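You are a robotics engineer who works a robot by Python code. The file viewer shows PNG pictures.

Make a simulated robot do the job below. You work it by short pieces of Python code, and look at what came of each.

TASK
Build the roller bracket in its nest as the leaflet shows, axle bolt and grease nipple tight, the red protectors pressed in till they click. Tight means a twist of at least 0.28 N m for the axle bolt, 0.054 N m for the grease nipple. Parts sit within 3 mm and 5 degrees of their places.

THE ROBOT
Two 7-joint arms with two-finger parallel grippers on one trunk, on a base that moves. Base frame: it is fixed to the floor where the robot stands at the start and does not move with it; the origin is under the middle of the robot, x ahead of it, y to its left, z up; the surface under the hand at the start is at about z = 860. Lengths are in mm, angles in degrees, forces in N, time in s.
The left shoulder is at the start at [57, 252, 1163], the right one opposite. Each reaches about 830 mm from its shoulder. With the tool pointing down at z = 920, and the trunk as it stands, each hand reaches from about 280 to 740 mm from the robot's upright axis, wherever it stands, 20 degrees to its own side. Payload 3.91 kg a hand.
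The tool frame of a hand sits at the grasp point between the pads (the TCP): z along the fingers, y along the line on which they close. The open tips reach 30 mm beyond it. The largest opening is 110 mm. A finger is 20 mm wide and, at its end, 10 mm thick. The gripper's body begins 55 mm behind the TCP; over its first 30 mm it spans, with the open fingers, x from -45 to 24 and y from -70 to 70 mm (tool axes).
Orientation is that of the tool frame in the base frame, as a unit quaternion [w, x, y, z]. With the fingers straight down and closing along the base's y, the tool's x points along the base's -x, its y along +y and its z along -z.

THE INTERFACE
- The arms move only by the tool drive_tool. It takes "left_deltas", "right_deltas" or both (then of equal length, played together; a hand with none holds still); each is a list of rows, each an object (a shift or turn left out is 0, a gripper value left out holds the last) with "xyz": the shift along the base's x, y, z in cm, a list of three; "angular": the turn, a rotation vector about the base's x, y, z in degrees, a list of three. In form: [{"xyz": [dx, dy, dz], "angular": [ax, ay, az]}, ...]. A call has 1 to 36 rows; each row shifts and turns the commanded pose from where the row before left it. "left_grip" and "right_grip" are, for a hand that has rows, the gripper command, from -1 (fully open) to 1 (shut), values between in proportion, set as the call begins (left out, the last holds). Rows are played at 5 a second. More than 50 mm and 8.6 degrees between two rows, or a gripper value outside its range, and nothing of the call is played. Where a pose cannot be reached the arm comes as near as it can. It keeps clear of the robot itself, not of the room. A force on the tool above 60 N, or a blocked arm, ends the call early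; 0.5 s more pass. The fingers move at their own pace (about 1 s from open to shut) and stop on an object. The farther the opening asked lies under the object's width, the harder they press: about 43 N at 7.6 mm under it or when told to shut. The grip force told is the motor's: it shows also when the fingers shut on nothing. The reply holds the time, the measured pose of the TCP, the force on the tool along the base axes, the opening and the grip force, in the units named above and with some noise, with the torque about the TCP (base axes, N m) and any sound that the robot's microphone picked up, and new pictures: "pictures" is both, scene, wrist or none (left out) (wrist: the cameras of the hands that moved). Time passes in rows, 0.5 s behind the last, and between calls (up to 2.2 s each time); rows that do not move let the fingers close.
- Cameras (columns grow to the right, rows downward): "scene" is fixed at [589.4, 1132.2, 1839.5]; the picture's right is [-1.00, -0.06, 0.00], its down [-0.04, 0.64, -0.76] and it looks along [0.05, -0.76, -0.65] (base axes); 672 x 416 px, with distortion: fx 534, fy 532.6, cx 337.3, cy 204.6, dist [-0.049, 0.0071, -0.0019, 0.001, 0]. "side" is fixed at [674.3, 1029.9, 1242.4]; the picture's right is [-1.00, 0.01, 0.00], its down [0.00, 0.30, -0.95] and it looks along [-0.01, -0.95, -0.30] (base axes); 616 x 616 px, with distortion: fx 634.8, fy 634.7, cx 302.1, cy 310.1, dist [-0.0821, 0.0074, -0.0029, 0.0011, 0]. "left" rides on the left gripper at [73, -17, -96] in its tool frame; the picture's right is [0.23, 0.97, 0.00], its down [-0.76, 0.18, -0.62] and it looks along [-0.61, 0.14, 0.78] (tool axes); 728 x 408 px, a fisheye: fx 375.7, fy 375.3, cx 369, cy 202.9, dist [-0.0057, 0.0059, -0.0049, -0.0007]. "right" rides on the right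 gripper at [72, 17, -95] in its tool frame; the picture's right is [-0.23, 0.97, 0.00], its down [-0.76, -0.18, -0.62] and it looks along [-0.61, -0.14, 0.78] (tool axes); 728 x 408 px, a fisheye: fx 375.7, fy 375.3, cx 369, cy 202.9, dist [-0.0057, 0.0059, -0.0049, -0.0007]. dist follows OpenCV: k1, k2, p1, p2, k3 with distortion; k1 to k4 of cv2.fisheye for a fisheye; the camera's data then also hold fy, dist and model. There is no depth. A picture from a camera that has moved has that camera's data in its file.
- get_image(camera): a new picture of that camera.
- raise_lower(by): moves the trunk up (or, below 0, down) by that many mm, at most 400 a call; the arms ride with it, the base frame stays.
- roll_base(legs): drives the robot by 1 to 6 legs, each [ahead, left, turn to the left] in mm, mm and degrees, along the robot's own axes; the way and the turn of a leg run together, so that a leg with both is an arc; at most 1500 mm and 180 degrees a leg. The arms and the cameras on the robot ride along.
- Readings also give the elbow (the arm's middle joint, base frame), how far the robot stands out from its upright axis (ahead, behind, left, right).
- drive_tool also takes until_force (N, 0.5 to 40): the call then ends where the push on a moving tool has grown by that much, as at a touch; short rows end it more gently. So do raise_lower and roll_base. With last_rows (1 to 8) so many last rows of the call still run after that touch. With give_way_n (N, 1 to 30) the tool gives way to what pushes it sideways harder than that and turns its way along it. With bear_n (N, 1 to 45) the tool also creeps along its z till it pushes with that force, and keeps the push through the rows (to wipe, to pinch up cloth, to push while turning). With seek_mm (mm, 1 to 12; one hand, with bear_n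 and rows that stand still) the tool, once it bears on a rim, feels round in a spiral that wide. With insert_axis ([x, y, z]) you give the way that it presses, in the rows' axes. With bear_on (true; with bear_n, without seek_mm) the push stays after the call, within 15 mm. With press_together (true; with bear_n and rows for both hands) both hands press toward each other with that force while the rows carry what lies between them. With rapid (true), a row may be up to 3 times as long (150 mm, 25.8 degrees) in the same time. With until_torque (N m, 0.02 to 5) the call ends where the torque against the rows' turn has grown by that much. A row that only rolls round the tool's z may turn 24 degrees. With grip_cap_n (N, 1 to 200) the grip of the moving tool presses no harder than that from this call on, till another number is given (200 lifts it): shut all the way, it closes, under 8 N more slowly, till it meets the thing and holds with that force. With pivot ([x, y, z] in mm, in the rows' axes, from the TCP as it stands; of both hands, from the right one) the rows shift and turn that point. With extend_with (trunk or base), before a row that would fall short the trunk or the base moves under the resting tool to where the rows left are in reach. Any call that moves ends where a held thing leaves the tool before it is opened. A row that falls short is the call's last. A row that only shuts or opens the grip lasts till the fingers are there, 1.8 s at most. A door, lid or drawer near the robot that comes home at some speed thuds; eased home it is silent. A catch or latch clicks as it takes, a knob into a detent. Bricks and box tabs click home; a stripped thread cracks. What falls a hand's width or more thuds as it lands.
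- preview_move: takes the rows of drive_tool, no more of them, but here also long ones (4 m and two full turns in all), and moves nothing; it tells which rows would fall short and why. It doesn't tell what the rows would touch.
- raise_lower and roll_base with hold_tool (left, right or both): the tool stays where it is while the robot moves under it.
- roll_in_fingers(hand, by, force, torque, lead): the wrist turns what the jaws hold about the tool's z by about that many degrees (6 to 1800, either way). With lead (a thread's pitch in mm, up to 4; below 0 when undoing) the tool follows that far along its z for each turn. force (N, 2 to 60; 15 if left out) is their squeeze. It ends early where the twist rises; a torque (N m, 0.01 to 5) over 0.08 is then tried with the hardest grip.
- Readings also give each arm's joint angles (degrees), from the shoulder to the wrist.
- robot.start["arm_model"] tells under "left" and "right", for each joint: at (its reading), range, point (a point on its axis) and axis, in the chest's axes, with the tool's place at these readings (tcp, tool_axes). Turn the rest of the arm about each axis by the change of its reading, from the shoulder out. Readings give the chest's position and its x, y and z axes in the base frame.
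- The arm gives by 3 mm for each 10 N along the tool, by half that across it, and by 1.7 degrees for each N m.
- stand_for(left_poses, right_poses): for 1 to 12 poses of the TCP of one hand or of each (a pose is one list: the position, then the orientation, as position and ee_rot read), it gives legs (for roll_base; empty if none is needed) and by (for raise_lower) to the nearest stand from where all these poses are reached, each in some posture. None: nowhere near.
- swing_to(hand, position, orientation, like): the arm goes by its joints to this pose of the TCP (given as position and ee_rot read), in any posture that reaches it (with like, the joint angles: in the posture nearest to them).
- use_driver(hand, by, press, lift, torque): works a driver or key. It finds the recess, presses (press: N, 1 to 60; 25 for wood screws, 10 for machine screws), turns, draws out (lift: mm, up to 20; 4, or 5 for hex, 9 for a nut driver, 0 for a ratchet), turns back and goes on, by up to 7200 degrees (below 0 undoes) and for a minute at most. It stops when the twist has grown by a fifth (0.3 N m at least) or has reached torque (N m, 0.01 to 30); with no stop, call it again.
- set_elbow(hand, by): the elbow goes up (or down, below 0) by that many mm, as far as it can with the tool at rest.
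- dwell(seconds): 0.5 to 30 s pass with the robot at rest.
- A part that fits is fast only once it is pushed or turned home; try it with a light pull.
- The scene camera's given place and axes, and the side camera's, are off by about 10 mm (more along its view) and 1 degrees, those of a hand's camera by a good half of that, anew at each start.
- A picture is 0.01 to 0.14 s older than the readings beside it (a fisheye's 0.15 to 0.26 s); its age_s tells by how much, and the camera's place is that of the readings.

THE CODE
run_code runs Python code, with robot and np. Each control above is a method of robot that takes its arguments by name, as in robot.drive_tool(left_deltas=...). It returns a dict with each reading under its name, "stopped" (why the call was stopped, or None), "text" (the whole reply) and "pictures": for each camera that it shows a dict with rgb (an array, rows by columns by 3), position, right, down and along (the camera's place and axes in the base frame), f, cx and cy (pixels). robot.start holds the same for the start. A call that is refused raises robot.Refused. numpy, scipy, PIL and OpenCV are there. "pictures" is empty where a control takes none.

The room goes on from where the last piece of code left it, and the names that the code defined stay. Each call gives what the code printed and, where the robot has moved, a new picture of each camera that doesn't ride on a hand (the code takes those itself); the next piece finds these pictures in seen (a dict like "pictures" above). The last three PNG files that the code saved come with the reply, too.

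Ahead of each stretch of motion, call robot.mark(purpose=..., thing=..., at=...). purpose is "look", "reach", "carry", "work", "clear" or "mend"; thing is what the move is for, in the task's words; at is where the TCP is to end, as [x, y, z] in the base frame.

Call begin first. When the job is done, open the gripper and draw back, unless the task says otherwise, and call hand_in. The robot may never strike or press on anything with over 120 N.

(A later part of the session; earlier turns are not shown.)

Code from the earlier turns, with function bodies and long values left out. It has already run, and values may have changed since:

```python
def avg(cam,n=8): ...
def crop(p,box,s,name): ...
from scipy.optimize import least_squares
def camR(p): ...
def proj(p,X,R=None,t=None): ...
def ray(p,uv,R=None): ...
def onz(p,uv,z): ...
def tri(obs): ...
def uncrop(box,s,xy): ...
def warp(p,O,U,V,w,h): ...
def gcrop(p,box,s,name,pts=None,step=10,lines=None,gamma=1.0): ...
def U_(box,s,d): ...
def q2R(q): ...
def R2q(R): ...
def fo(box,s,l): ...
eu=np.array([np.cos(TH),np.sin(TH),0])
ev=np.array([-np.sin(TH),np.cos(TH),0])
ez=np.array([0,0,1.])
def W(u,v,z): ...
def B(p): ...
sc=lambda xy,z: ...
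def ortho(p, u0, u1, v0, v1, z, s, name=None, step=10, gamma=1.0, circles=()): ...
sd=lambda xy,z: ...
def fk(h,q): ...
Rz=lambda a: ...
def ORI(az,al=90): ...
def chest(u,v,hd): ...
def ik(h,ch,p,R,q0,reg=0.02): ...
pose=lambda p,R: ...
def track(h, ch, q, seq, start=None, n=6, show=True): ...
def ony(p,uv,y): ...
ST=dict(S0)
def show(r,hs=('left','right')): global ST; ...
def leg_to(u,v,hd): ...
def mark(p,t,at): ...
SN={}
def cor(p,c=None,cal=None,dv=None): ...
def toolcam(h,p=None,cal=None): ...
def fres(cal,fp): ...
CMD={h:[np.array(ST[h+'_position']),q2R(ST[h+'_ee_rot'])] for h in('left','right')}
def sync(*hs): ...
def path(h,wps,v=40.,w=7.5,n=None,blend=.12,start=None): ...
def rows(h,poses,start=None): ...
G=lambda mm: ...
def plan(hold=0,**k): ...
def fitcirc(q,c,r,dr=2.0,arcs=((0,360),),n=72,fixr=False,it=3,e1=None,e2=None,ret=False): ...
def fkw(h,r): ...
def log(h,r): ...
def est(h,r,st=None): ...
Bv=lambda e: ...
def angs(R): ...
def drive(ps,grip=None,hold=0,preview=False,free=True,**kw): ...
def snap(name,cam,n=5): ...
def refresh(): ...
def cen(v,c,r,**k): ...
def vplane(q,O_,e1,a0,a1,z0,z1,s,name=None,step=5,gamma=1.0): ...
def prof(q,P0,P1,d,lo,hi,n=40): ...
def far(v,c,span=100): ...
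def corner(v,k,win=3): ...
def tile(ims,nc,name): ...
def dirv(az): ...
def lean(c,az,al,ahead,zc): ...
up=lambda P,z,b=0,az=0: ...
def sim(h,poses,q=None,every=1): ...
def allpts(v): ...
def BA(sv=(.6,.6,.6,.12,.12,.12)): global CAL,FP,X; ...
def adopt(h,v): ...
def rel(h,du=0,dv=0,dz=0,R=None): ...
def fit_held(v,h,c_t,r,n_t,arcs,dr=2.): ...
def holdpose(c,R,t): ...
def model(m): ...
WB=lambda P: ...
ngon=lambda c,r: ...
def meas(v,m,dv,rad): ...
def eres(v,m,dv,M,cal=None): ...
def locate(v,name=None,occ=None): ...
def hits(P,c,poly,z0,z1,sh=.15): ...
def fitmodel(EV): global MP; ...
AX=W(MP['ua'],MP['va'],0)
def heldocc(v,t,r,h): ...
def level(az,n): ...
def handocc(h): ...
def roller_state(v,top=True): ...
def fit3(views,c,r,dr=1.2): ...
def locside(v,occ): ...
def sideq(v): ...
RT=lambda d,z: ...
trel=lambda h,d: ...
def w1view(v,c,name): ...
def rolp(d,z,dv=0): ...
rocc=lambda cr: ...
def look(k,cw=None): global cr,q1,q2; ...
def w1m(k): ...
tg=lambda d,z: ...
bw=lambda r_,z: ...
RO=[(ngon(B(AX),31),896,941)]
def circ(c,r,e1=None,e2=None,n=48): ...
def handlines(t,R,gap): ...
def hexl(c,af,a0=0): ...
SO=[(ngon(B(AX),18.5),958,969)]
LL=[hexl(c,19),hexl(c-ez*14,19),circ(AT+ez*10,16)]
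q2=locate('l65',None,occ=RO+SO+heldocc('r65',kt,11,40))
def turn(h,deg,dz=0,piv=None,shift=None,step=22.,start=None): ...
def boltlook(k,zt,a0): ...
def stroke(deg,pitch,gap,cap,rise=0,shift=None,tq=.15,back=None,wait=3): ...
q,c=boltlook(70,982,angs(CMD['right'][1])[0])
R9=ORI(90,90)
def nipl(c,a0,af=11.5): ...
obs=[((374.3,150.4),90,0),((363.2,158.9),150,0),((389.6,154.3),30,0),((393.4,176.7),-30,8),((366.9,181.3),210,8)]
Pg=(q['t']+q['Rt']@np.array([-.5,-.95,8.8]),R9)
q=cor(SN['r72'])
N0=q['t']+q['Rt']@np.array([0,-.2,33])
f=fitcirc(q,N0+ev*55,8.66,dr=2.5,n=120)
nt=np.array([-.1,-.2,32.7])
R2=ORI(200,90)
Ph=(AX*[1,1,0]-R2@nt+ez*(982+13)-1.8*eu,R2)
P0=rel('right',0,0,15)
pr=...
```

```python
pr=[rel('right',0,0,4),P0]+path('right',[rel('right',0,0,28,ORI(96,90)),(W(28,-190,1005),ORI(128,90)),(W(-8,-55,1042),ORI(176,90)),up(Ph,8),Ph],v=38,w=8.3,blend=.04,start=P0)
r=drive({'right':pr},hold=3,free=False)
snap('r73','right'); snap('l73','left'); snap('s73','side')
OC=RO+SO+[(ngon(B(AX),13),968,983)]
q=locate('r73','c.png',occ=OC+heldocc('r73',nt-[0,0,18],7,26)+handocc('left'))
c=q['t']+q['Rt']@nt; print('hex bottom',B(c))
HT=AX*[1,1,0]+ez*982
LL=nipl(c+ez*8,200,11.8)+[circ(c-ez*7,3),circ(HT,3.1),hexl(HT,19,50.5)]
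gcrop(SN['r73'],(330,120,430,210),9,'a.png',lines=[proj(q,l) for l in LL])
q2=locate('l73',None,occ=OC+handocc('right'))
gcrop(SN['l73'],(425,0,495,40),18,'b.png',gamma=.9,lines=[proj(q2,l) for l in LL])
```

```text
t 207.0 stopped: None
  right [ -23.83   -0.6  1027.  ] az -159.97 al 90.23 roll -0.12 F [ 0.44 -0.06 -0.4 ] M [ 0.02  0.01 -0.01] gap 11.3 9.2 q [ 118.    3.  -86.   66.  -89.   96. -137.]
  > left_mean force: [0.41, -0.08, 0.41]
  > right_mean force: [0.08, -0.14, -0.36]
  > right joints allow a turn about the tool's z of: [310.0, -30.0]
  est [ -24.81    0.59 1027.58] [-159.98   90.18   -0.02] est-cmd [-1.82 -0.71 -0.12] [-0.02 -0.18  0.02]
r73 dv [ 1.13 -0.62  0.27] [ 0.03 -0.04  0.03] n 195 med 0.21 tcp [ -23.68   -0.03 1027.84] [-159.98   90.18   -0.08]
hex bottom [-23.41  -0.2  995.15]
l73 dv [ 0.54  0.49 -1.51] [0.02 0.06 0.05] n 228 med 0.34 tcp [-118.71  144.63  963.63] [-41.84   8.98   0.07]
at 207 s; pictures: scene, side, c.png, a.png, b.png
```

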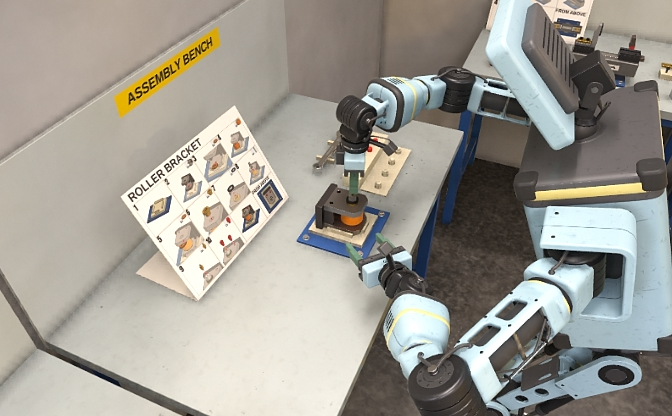

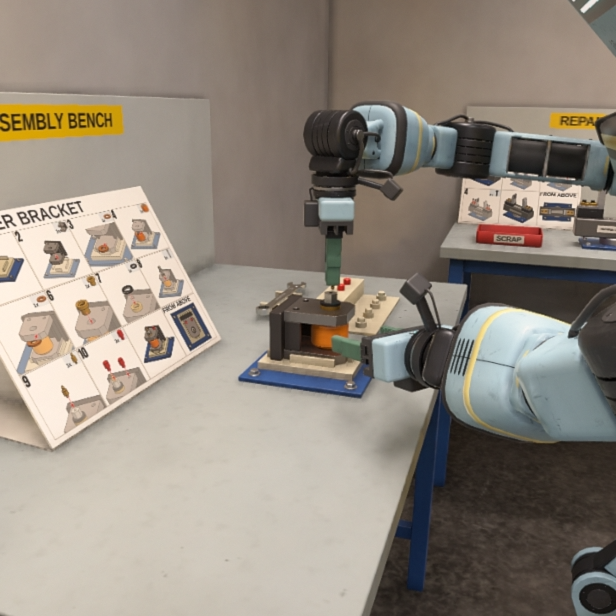

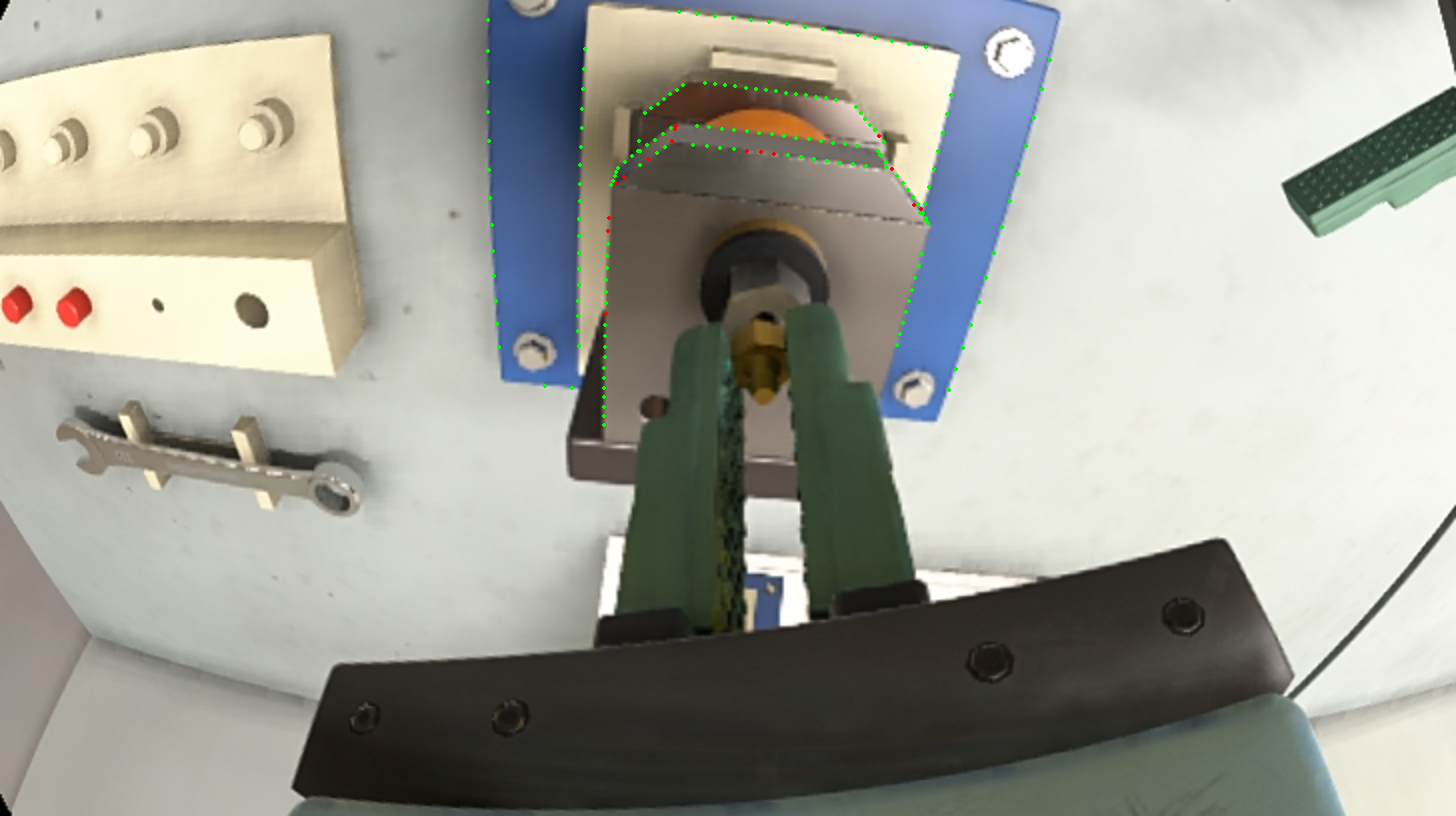

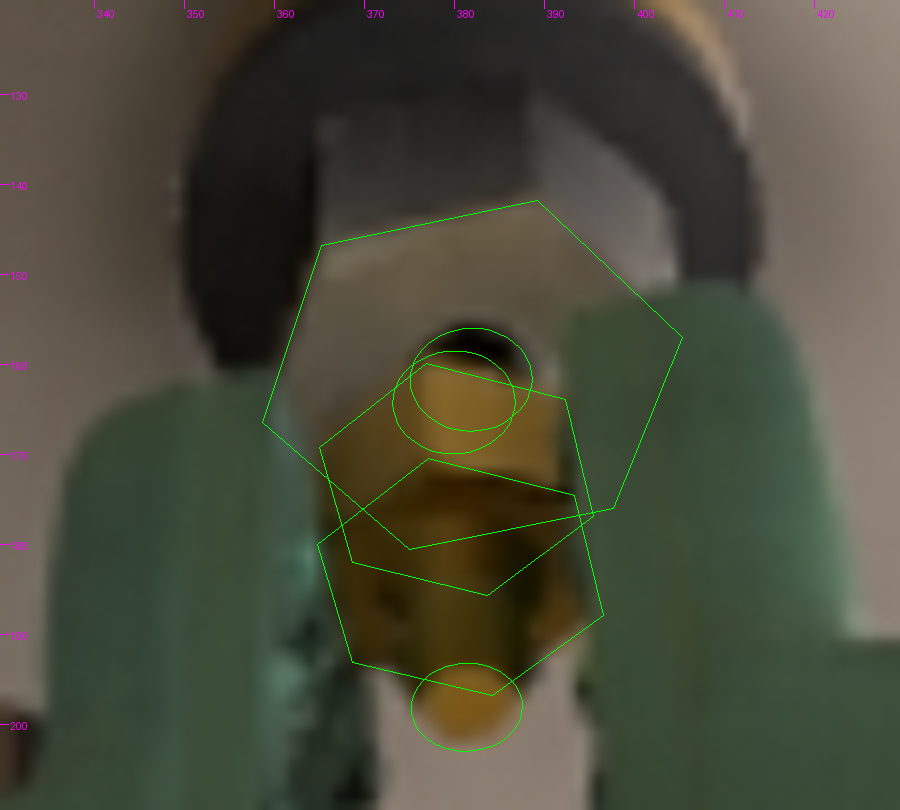

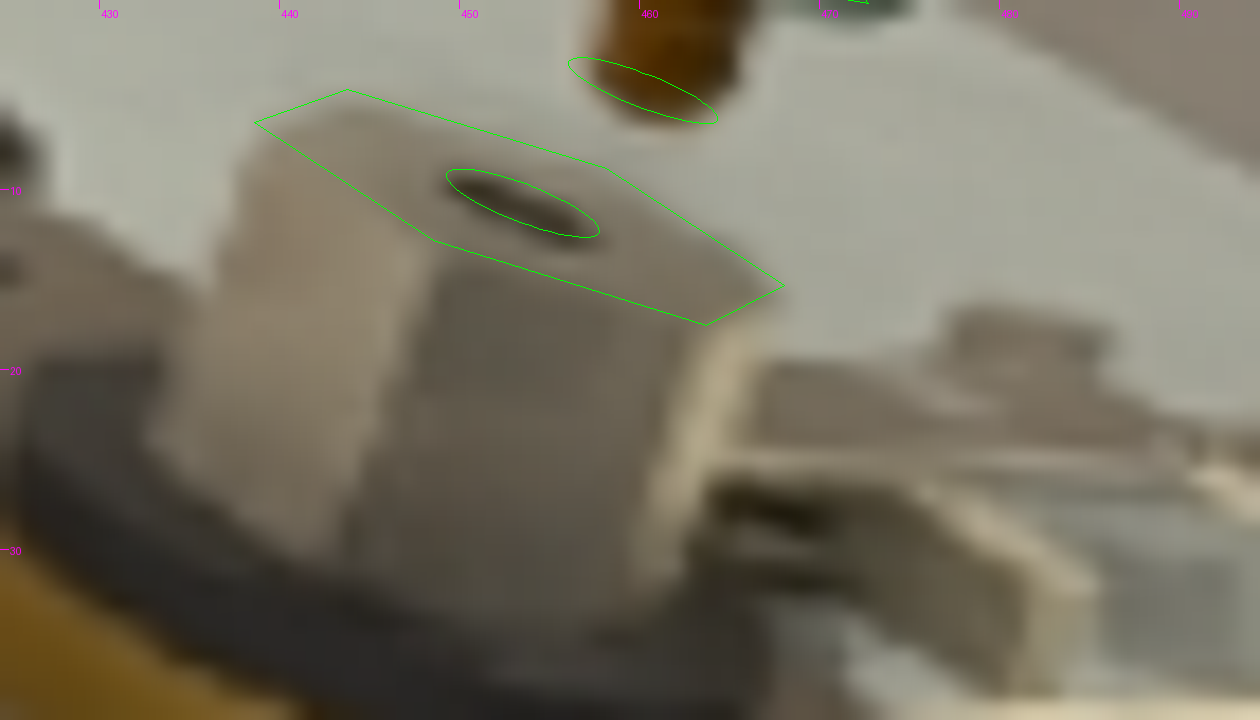

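```python
adopt('right','r73')
nt=np.array([.2,-.3,32.3])
Pm=(HT+ez*8.3-R2@nt,R2); print(Bv(Pm[0]-CMD['right'][0]))
r=drive({'right':path('right',[Pm],v=3)},hold=3,free=False)
def niplook(k,a0=200):
    snap('r%d'%k,'right'); snap('l%d'%k,'left')
    q=locate('r%d'%k,None,occ=OC+heldocc('r%d'%k,nt-[0,0,18],7,26)+handocc('left'))
    c=q['t']+q['Rt']@nt; print('hex bottom',B(c))
    LL=nipl(c+ez*8,a0,11.4)+[circ(HT,3.1),hexl(HT,19,50.5)]
    gcrop(SN['r%d'%k],(335,130,425,215),9,'a.png',lines=[proj(q,l) for l in LL],gamma=.8)
    q2=locate('l%d'%k,None,occ=OC+handocc('right'))
    gcrop(SN['l%d'%k],(430,0,480,25),24,'b.png',gamma=.8,lines=[proj(q2,l) for l in LL+[circ(c-ez*7,3)]])
    gcrop(SN['l%d'%k],(430,0,480,25),24,'c.png',gamma=.8)
    return q,c
q,c=niplook(74)
```

```text
[ 2.74  1.53 -5.24]
t 208.5 stopped: None
  right [ -20.54    2.75 1022.8 ] az -159.97 al 89.66 roll -0.11 F [-0.36  1.04  0.4 ] M [0.02 0.02 0.03] gap 11.3 9.9 q [ 117.    2.  -86.   64.  -89.   96. -138.]
  > left_mean force: [-0.15, -0.13, -0.32]
  > right_mean force: [0.52, 0.03, 0.06]
  > right joints allow a turn about the tool's z of: [310.0, -30.0]
  est [ -21.48    1.56 1022.44] [-160.09   89.64   -0.12] est-cmd [-0.54  0.06 -0.16] [-0.13  0.35 -0.09]
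r74 dv [0.53 0.46 0.42] [ 0.04 -0.05  0.05] n 190 med 0.2 tcp [ -20.95    2.03 1022.85] [-159.99   89.62   -0.04]
hex bottom [-21.23   1.58 990.55]
l74 dv [ 0.51  0.57 -1.48] [0.03 0.06 0.05] n 227 med 0.31 tcp [-118.75  144.7   963.64] [-41.84   8.99   0.06]
at 209 s; pictures: scene, side, a.png, b.png, c.png
```

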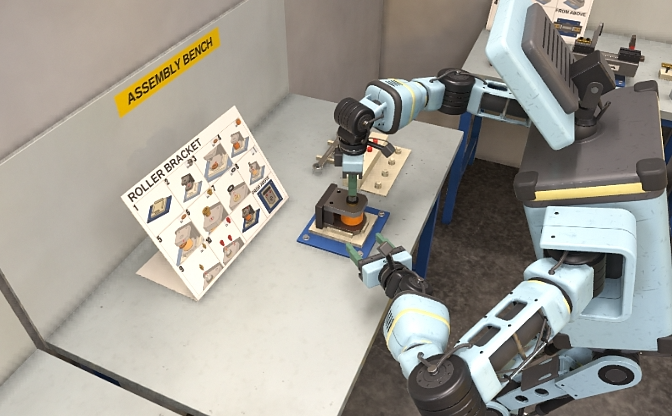

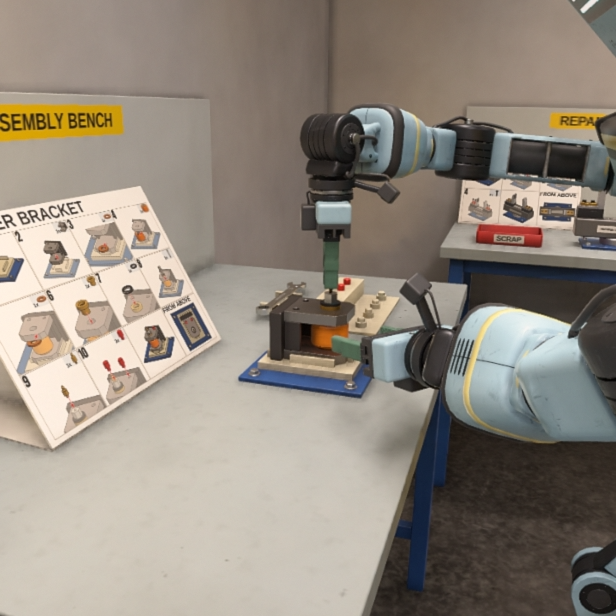

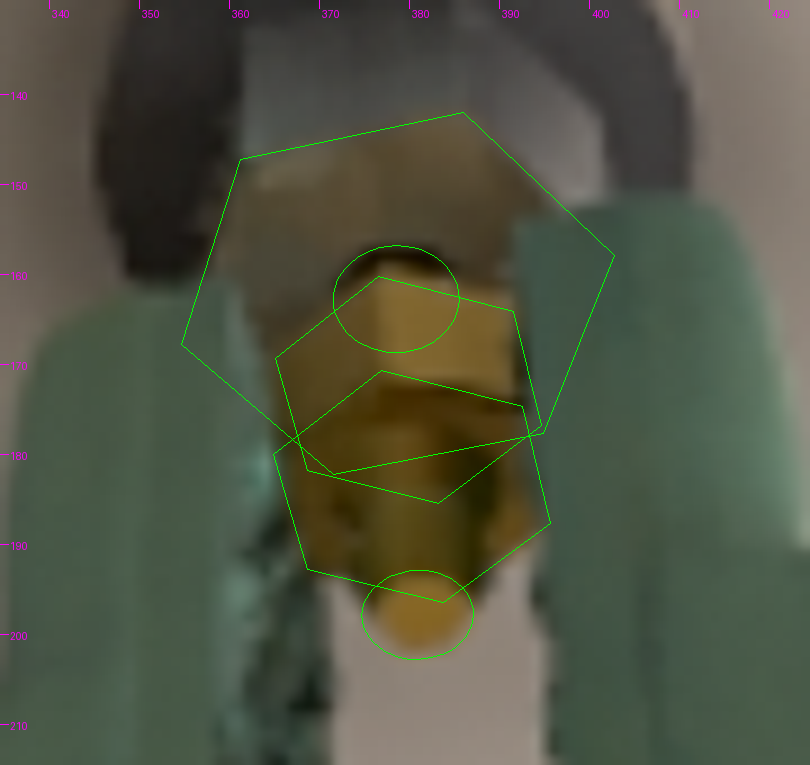

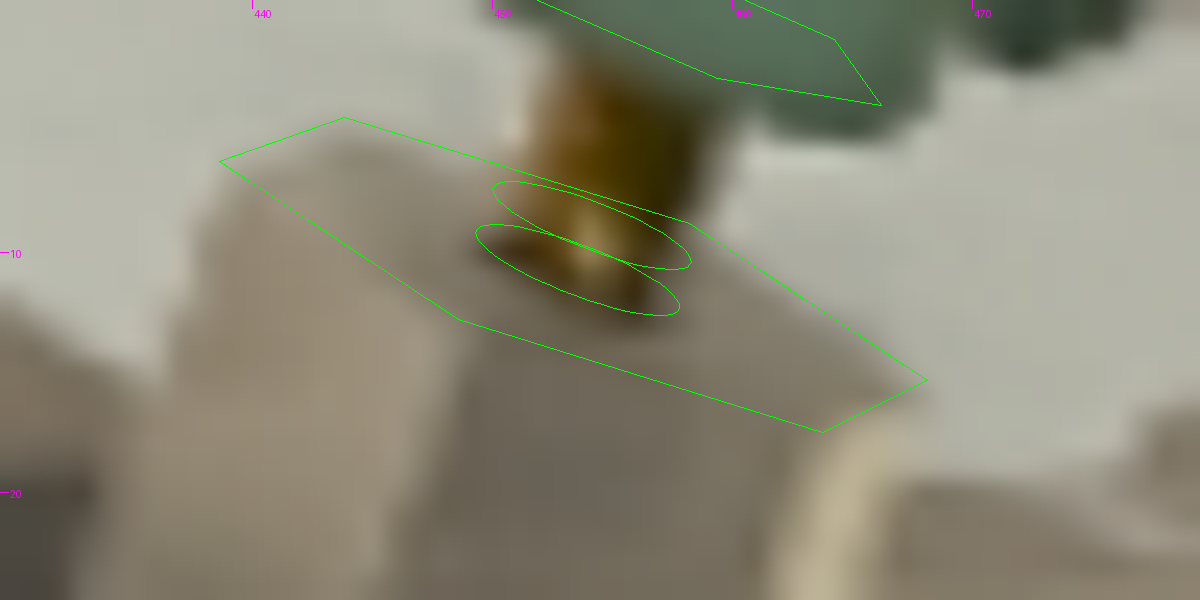

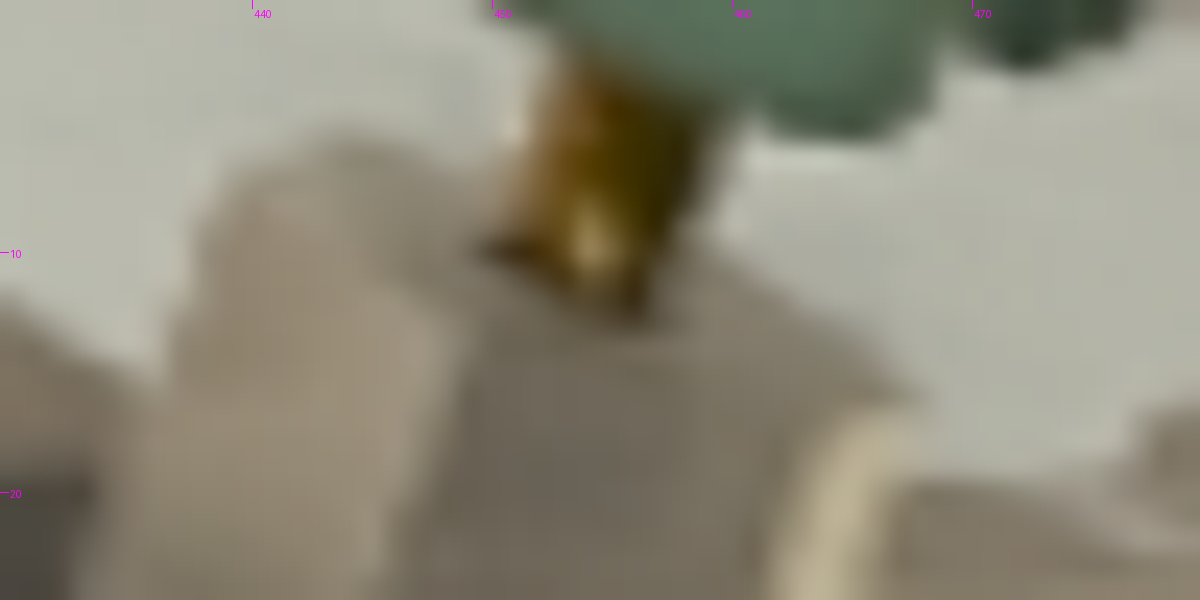

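```python
CMD['right'][0]=q['t'].copy()
r=drive({'right':path('right',[rel('right',.2,-.35,-.7),rel('right',.2,-.35,-7.5)],v=1.3,blend=.02)},hold=2,free=False,until_force=3.2)
r=robot.dwell(seconds=.5); show(r,['right']); log('right',r)
q,c=niplook(75)
```

```text
t 209.9 stopped: stopped in row 5 (right hand): the force on the tool changed by as much as was asked; the commanded pose now lies on the row's line, as far along as the tool got
  right [ -18.81    0.18 1020.1 ] az -159.97 al 89.66 roll 0.00 F [0.09 0.03 0.  ] M [0.01 0.   0.05] gap 11.3 9.0 q [ 117.    2.  -86.   64.  -89.   95. -138.]
  > right joints allow a turn about the tool's z of: [310.0, -30.0]
  > stopped in row 5 (right hand): the force on the tool changed by as much as was asked; the commanded pose now lies on the row's line, as far along as the tool got
  est [ -20.41    1.09 1020.13] [-160.1    89.63   -0.07] est-cmd [ 0.34 -0.59  4.78] [-0.08  0.37 -0.1 ]
t 210.4 stopped: None
  right [ -21.88    1.13 1021.  ] az -159.97 al 89.66 roll -0.11 F [-0.73  0.28 -0.3 ] M [0.   0.02 0.  ] gap 11.3 9.3 q [ 117.    3.  -86.   65.  -89.   95. -138.]
  > left_mean force: [0.11, 0.21, 0.11]
  > right_mean force: [0.03, 0.19, -0.16]
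r75 dv [0.84 0.41 0.91] [ 0.08 -0.05  0.03] n 196 med 0.27 tcp [ -20.71    1.06 1021.17] [-160.     89.68   -0.04]
hex bottom [-20.96   0.62 988.87]
l75 dv [ 0.53  0.69 -1.47] [0.04 0.06 0.05] n 229 med 0.33 tcp [-118.68  144.74  963.67] [-41.84   9.     0.06]
at 210 s; pictures: scene, side, a.png, b.png, c.png
```

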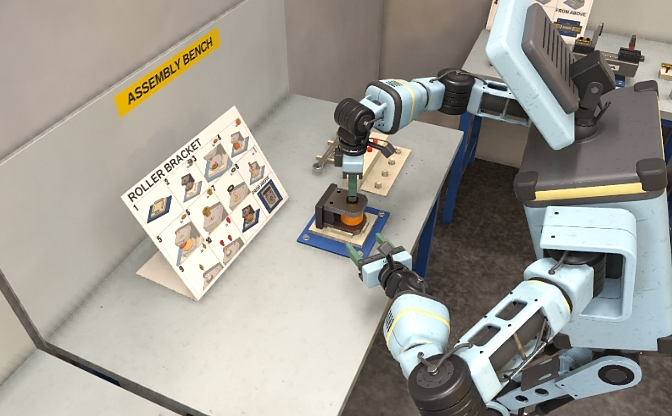

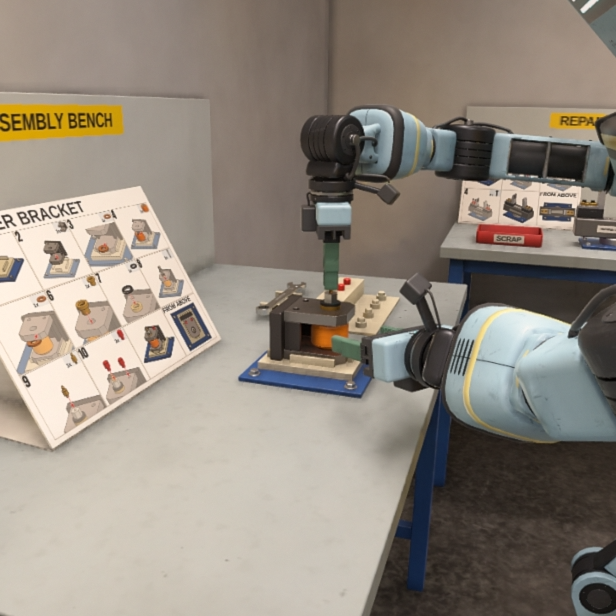

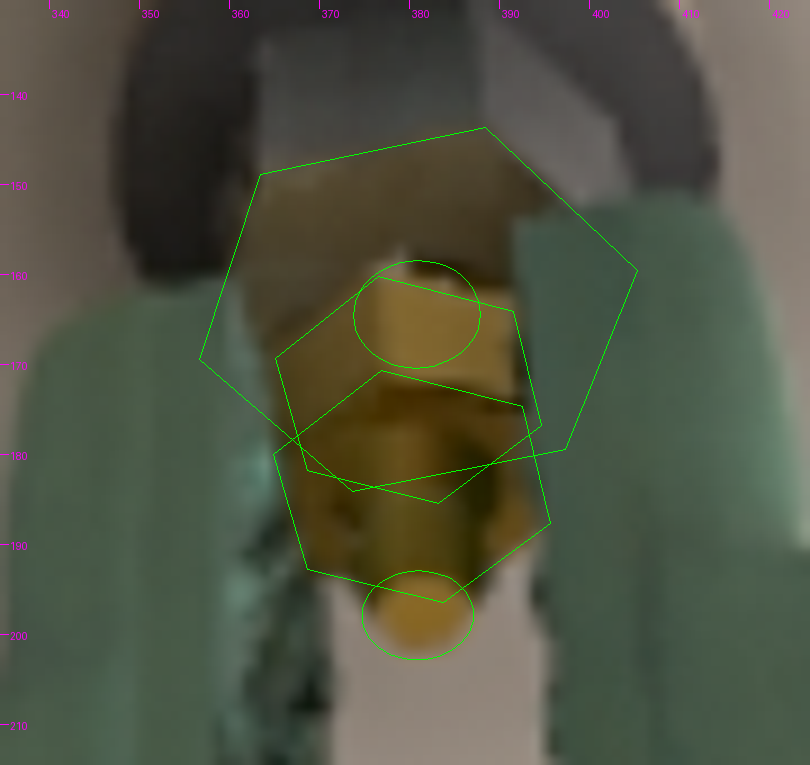

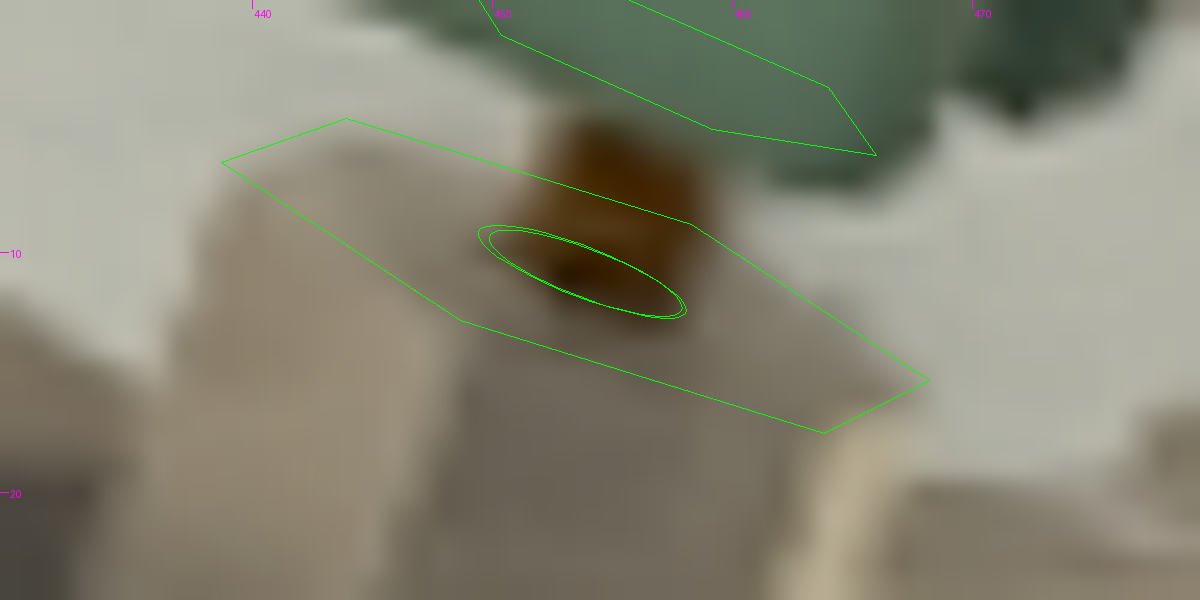

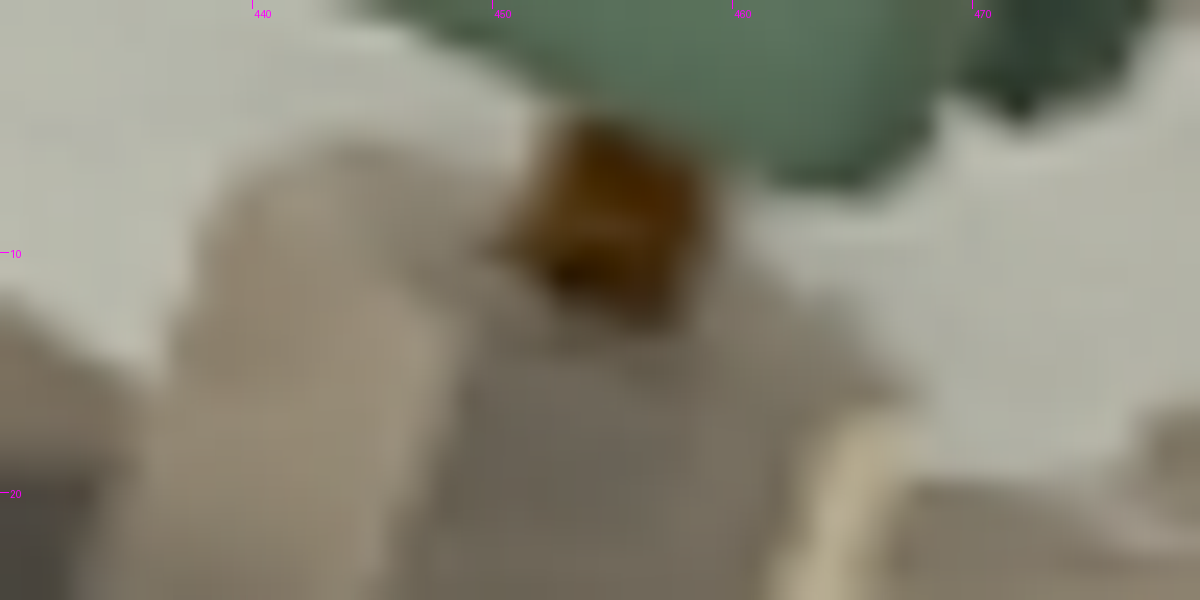

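```python
CMD['right']=[q['t'].copy(),R2.copy()]
r=drive({'right':[rel('right',.1,.55,0),rel('right',.1,.6,-.4)]+path('right',[rel('right',.1,.6,-5.5)],v=1.1,start=rel('right',.1,.6,-.4))},hold=2,free=False,until_force=3.2)
r=robot.dwell(seconds=.5); show(r,['right']); log('right',r)
q,c=niplook(76)
```

```text
t 212.4 stopped: stopped in row 7 (right hand): the force on the tool changed by as much as was asked; the commanded pose now lies on the row's line, as far along as the tool got
  right [ -19.47   -0.05 1018.7 ] az -159.97 al 89.66 roll -0.11 F [-1.31 -1.4   1.  ] M [0.01 0.   0.  ] gap 11.3 9.3 q [ 117.    2.  -86.   64.  -89.   95. -138.]
  > right joints allow a turn about the tool's z of: [310.0, -30.0]
  > stopped in row 7 (right hand): the force on the tool changed by as much as was asked; the commanded pose now lies on the row's line, as far along as the tool got
  est [ -21.36    1.3  1018.09] [-160.01   89.56   -0.12] est-cmd [-0.75 -0.36  2.42] [-0.13  0.44 -0.01]
t 212.9 stopped: None
  right [ -19.47   -0.05 1018.7 ] az -159.97 al 89.66 roll -0.11 F [-1.17  0.02  0.3 ] M [-0.04  0.04  0.  ] gap 11.3 9.1 q [ 117.    2.  -86.   64.  -89.   95. -138.]
  > left_mean force: [-0.03, -0.01, 0.21]
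  > right_mean force: [-0.85, -0.47, 1.15]
r76 dv [0.52 0.35 0.48] [ 0.1  -0.06  0.04] n 190 med 0.23 tcp [ -20.77    1.6  1018.6 ] [-159.98   89.64   -0.07]
hex bottom [-21.03   1.14 986.3 ]
l76 dv [ 0.51  0.67 -1.52] [0.03 0.06 0.05] n 230 med 0.33 tcp [-118.87  144.66  963.7 ] [-41.84   9.     0.06]
at 213 s; pictures: scene, side, a.png, b.png, c.png
```

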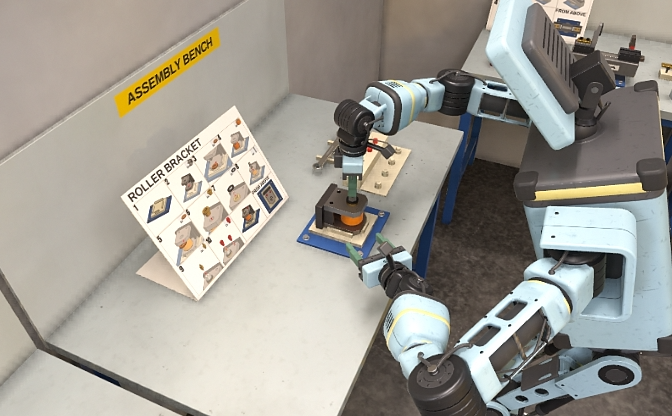

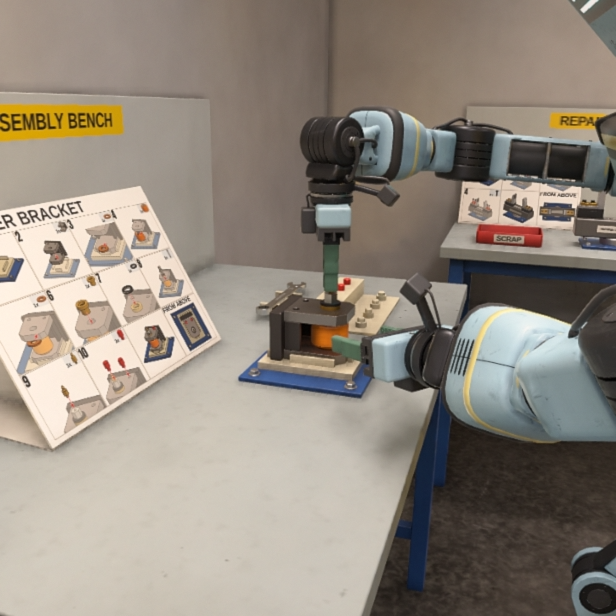

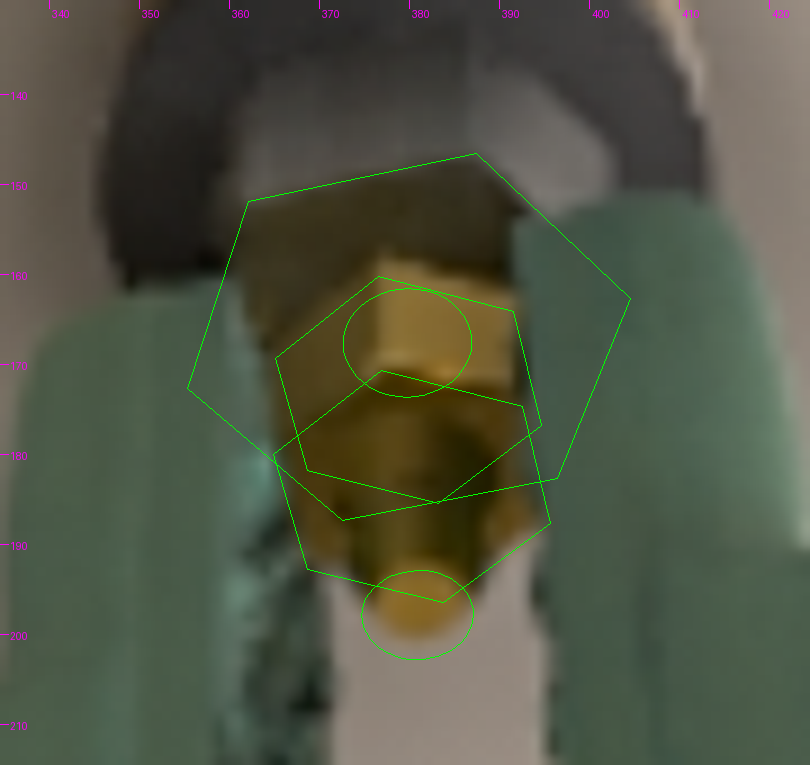

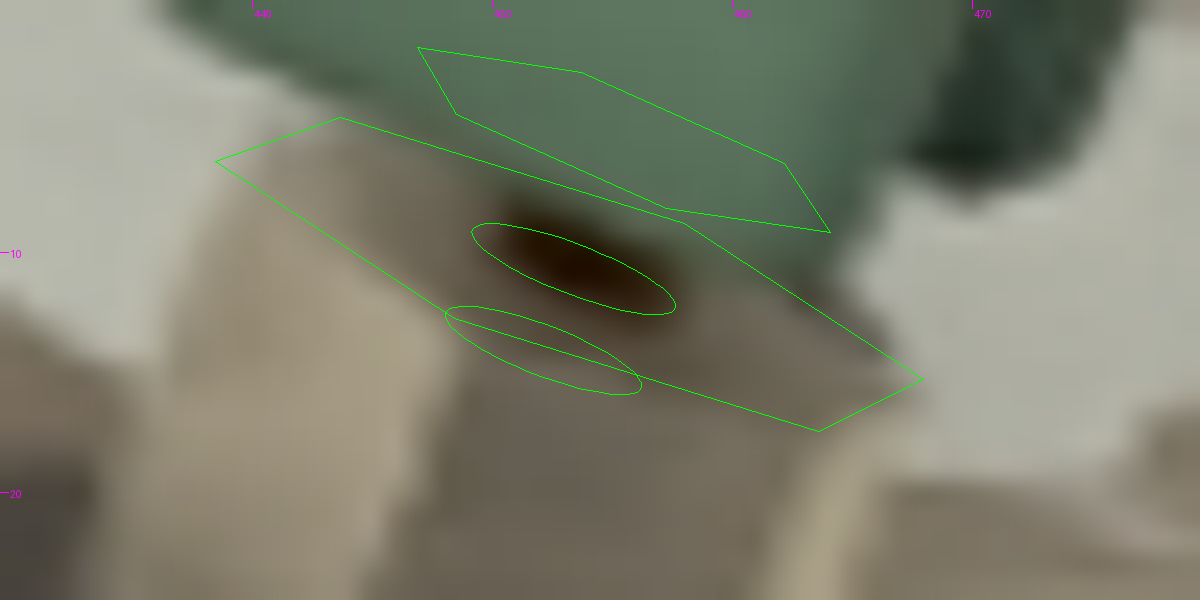

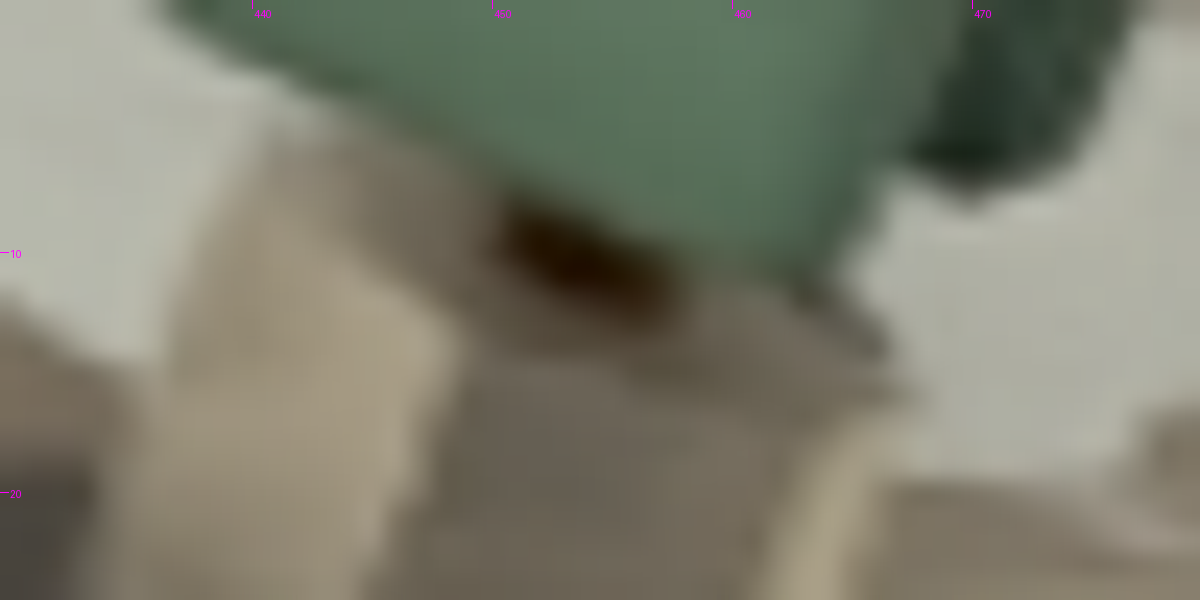

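```python
CMD['right']=[q['t'].copy(),R2.copy()]
mark('work','grease nipple',HT+ez*32.5)
pr=[rel('right',-.1,-.05,-.25)]; pr+=turn('right',300,-.83,start=pr[0],step=23.5)
r=drive({'right':pr},hold=2,free=False,until_torque=.06)
q,c=niplook(77,-100)
```

```text
t 216.4 stopped: None
  right [ -20.97    1.23 1017.  ] az -100.08 al 89.51 roll 0.29 F [-3.15 -0.98  2.3 ] M [-0.09  0.05 -0.01] gap 11.3 9.0 q [117.   2. -87.  64. -88.  94. 162.]
  > left_mean force: [-0.47, 0.39, 0.23]
  > right_mean force: [-2.47, 0.12, 1.15]
  > right joints allow a turn about the tool's z of: [10.0, -330.0]
  est [ -20.76    2.4  1016.97] [-100.1    89.49    0.25] est-cmd [ 0.11  0.85 -0.55] [-0.33  0.46 -0.1 ]
r77 dv [-0.2  -0.78  0.9 ] [-0.01 -0.02  0.13] n 177 med 0.47 tcp [ -20.96    1.63 1017.87] [-100.     89.48    0.23]
hex bottom [-20.88   1.11 985.57]
l77 dv [-0.92 -0.19 -0.36] [-0.01  0.04  0.  ] n 228 med 0.32 tcp [-118.82  144.62  964.01] [-41.87   8.99   0.1 ]
at 216 s; pictures: scene, side, a.png, b.png, c.png
```

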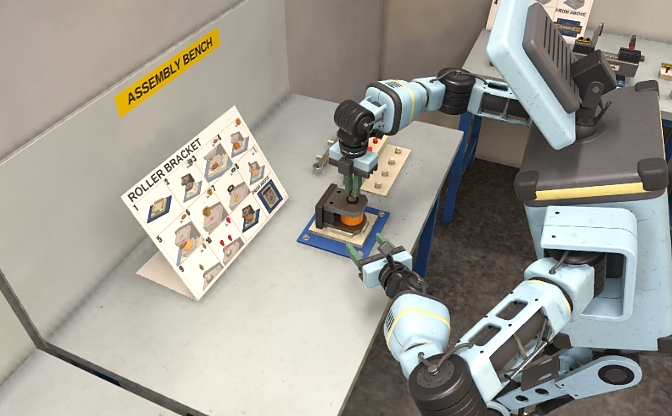

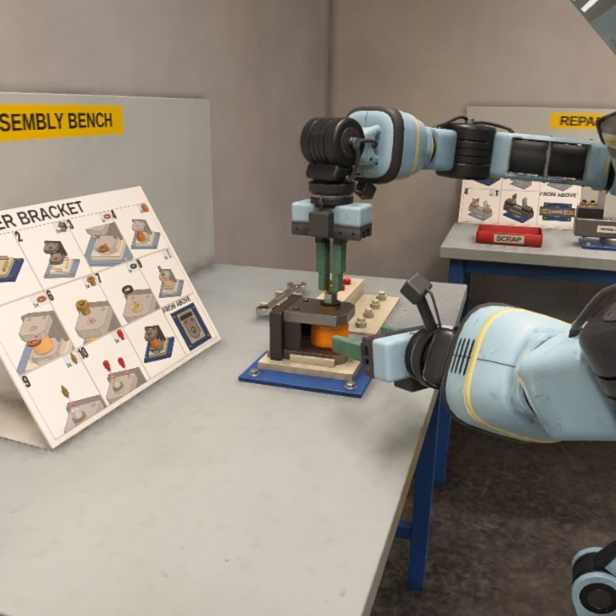

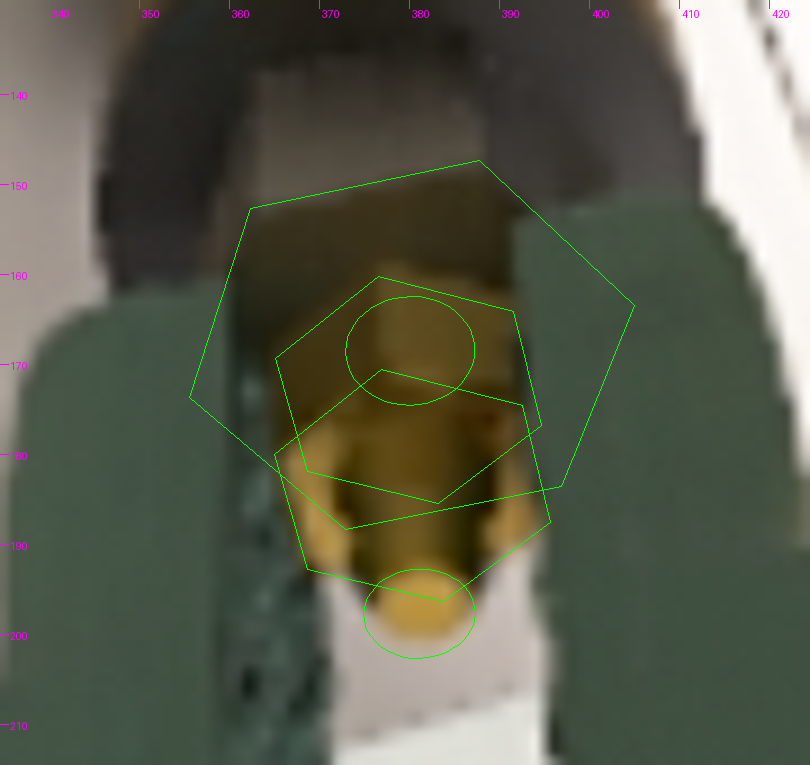

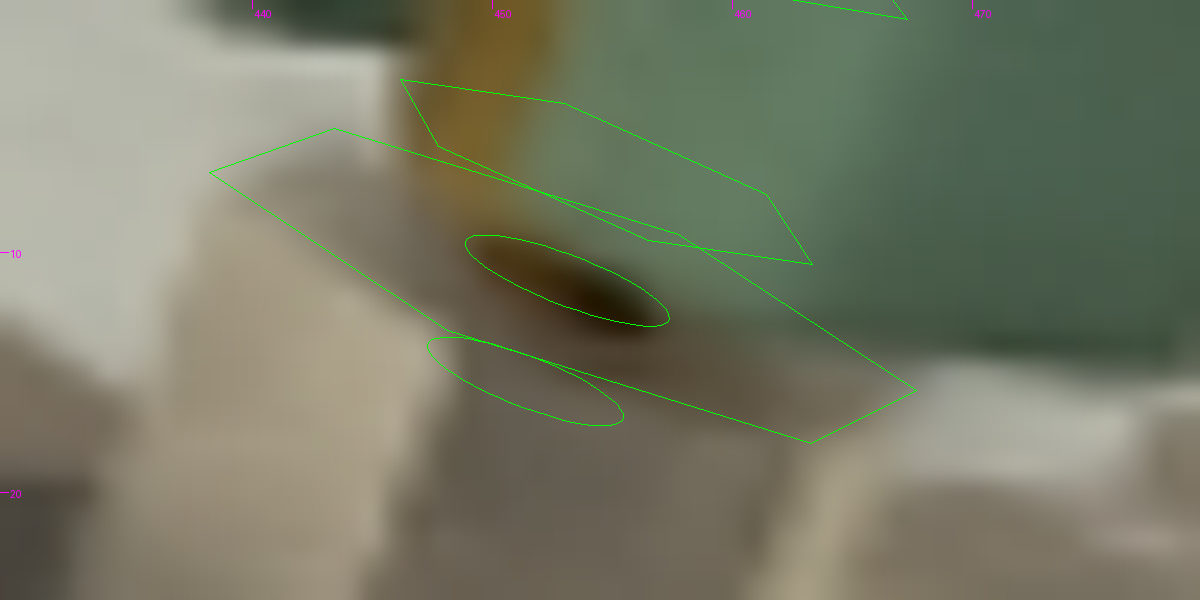

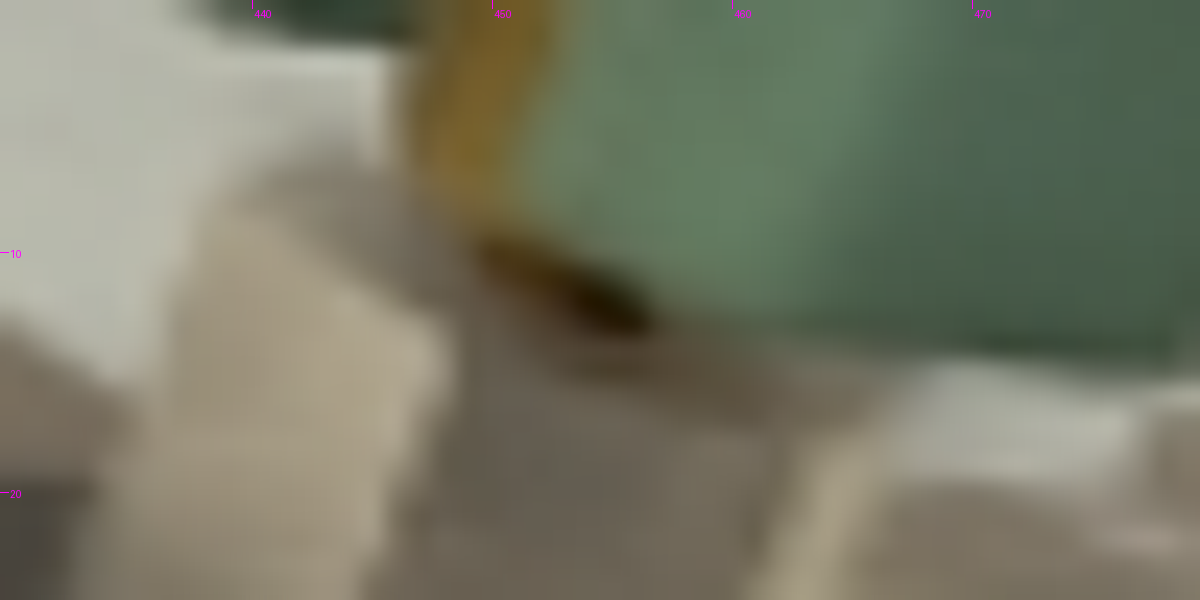

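```python
for i in range(2):
    r=stroke(300,1.0,19,9,rise=.1 if i==0 else 0,shift=np.array([-.35,0,0]) if i==0 else None,tq=.05,wait=4)
    if r['stopped'] or abs(r['right_wrist_force'][2])>5: break
q,c=niplook(78,-100)
```

```text
t 220.7 stopped: None
  right [ -20.19    2.35 1016.3 ] az -159.62 al 89.88 roll -0.11 F [-0.12 -0.57 -0.3 ] M [-0.    0.01  0.01] gap 19.5 0.0 q [ 116.    3.  -86.   65.  -90.   95. -138.]
  > right joints allow a turn about the tool's z of: [310.0, -30.0]
  est [ -19.49    2.44 1015.86] [-159.66   89.83   -0.08] est-cmd [ 1.72  1.01 -1.77] [-0.08  0.17  0.34]
t 225.3 stopped: None
  right [ -19.49    1.85 1016.  ] az -99.92 al 89.66 roll 0.33 F [-2.22  0.61 -0.4 ] M [-0.03  0.01 -0.01] gap 11.2 15.6 q [117.   3. -87.  64. -88.  94. 162.]
  > right joints allow a turn about the tool's z of: [10.0, -330.0]
  est [ -20.83    2.01 1015.61] [-99.88  89.78   0.37] est-cmd [ 0.37  0.57 -1.18] [-0.01  0.43  0.12]
t 229.1 stopped: None
  right [ -19.99    1.78 1015.2 ] az -159.74 al 89.77 roll 0.00 F [ 0.27  1.05 -0.4 ] M [ 0.04 -0.02 -0.03] gap 19.0 0.1 q [ 116.    3.  -86.   65.  -90.   95. -138.]
  > right joints allow a turn about the tool's z of: [310.0, -30.0]
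  est [ -19.71    2.6  1016.04] [-159.66   89.92    0.08] est-cmd [ 1.49  1.17 -0.75] [0.08 0.08 0.34]
t 233.5 stopped: None
  right [ -21.16    1.17 1015.5 ] az -100.18 al 89.41 roll 0.35 F [-2.89 -2.37 -0.4 ] M [-0.03  0.08  0.  ] gap 11.6 5.8 q [117.   2. -87.  64. -89.  95. 163.]
  > right joints allow a turn about the tool's z of: [10.0, -330.0]
  est [ -21.17    1.34 1014.53] [-100.22   89.42    0.34] est-cmd [ 0.04 -0.09 -1.42] [-0.34  0.58 -0.22]
r78 dv [0.54 0.71 0.28] [ 0.01 -0.02  0.02] n 107 med 1.12 tcp [ -20.63    2.06 1014.81] [-100.18   89.35    0.27]
hex bottom [-20.59   1.47 982.51]
l78 dv [-0.71  0.7  -1.32] [0.02 0.06 0.02] n 228 med 0.3 tcp [-118.6   144.5   963.69] [-41.86   9.04   0.09]
at 234 s; pictures: scene, side, a.png, b.png, c.png
```

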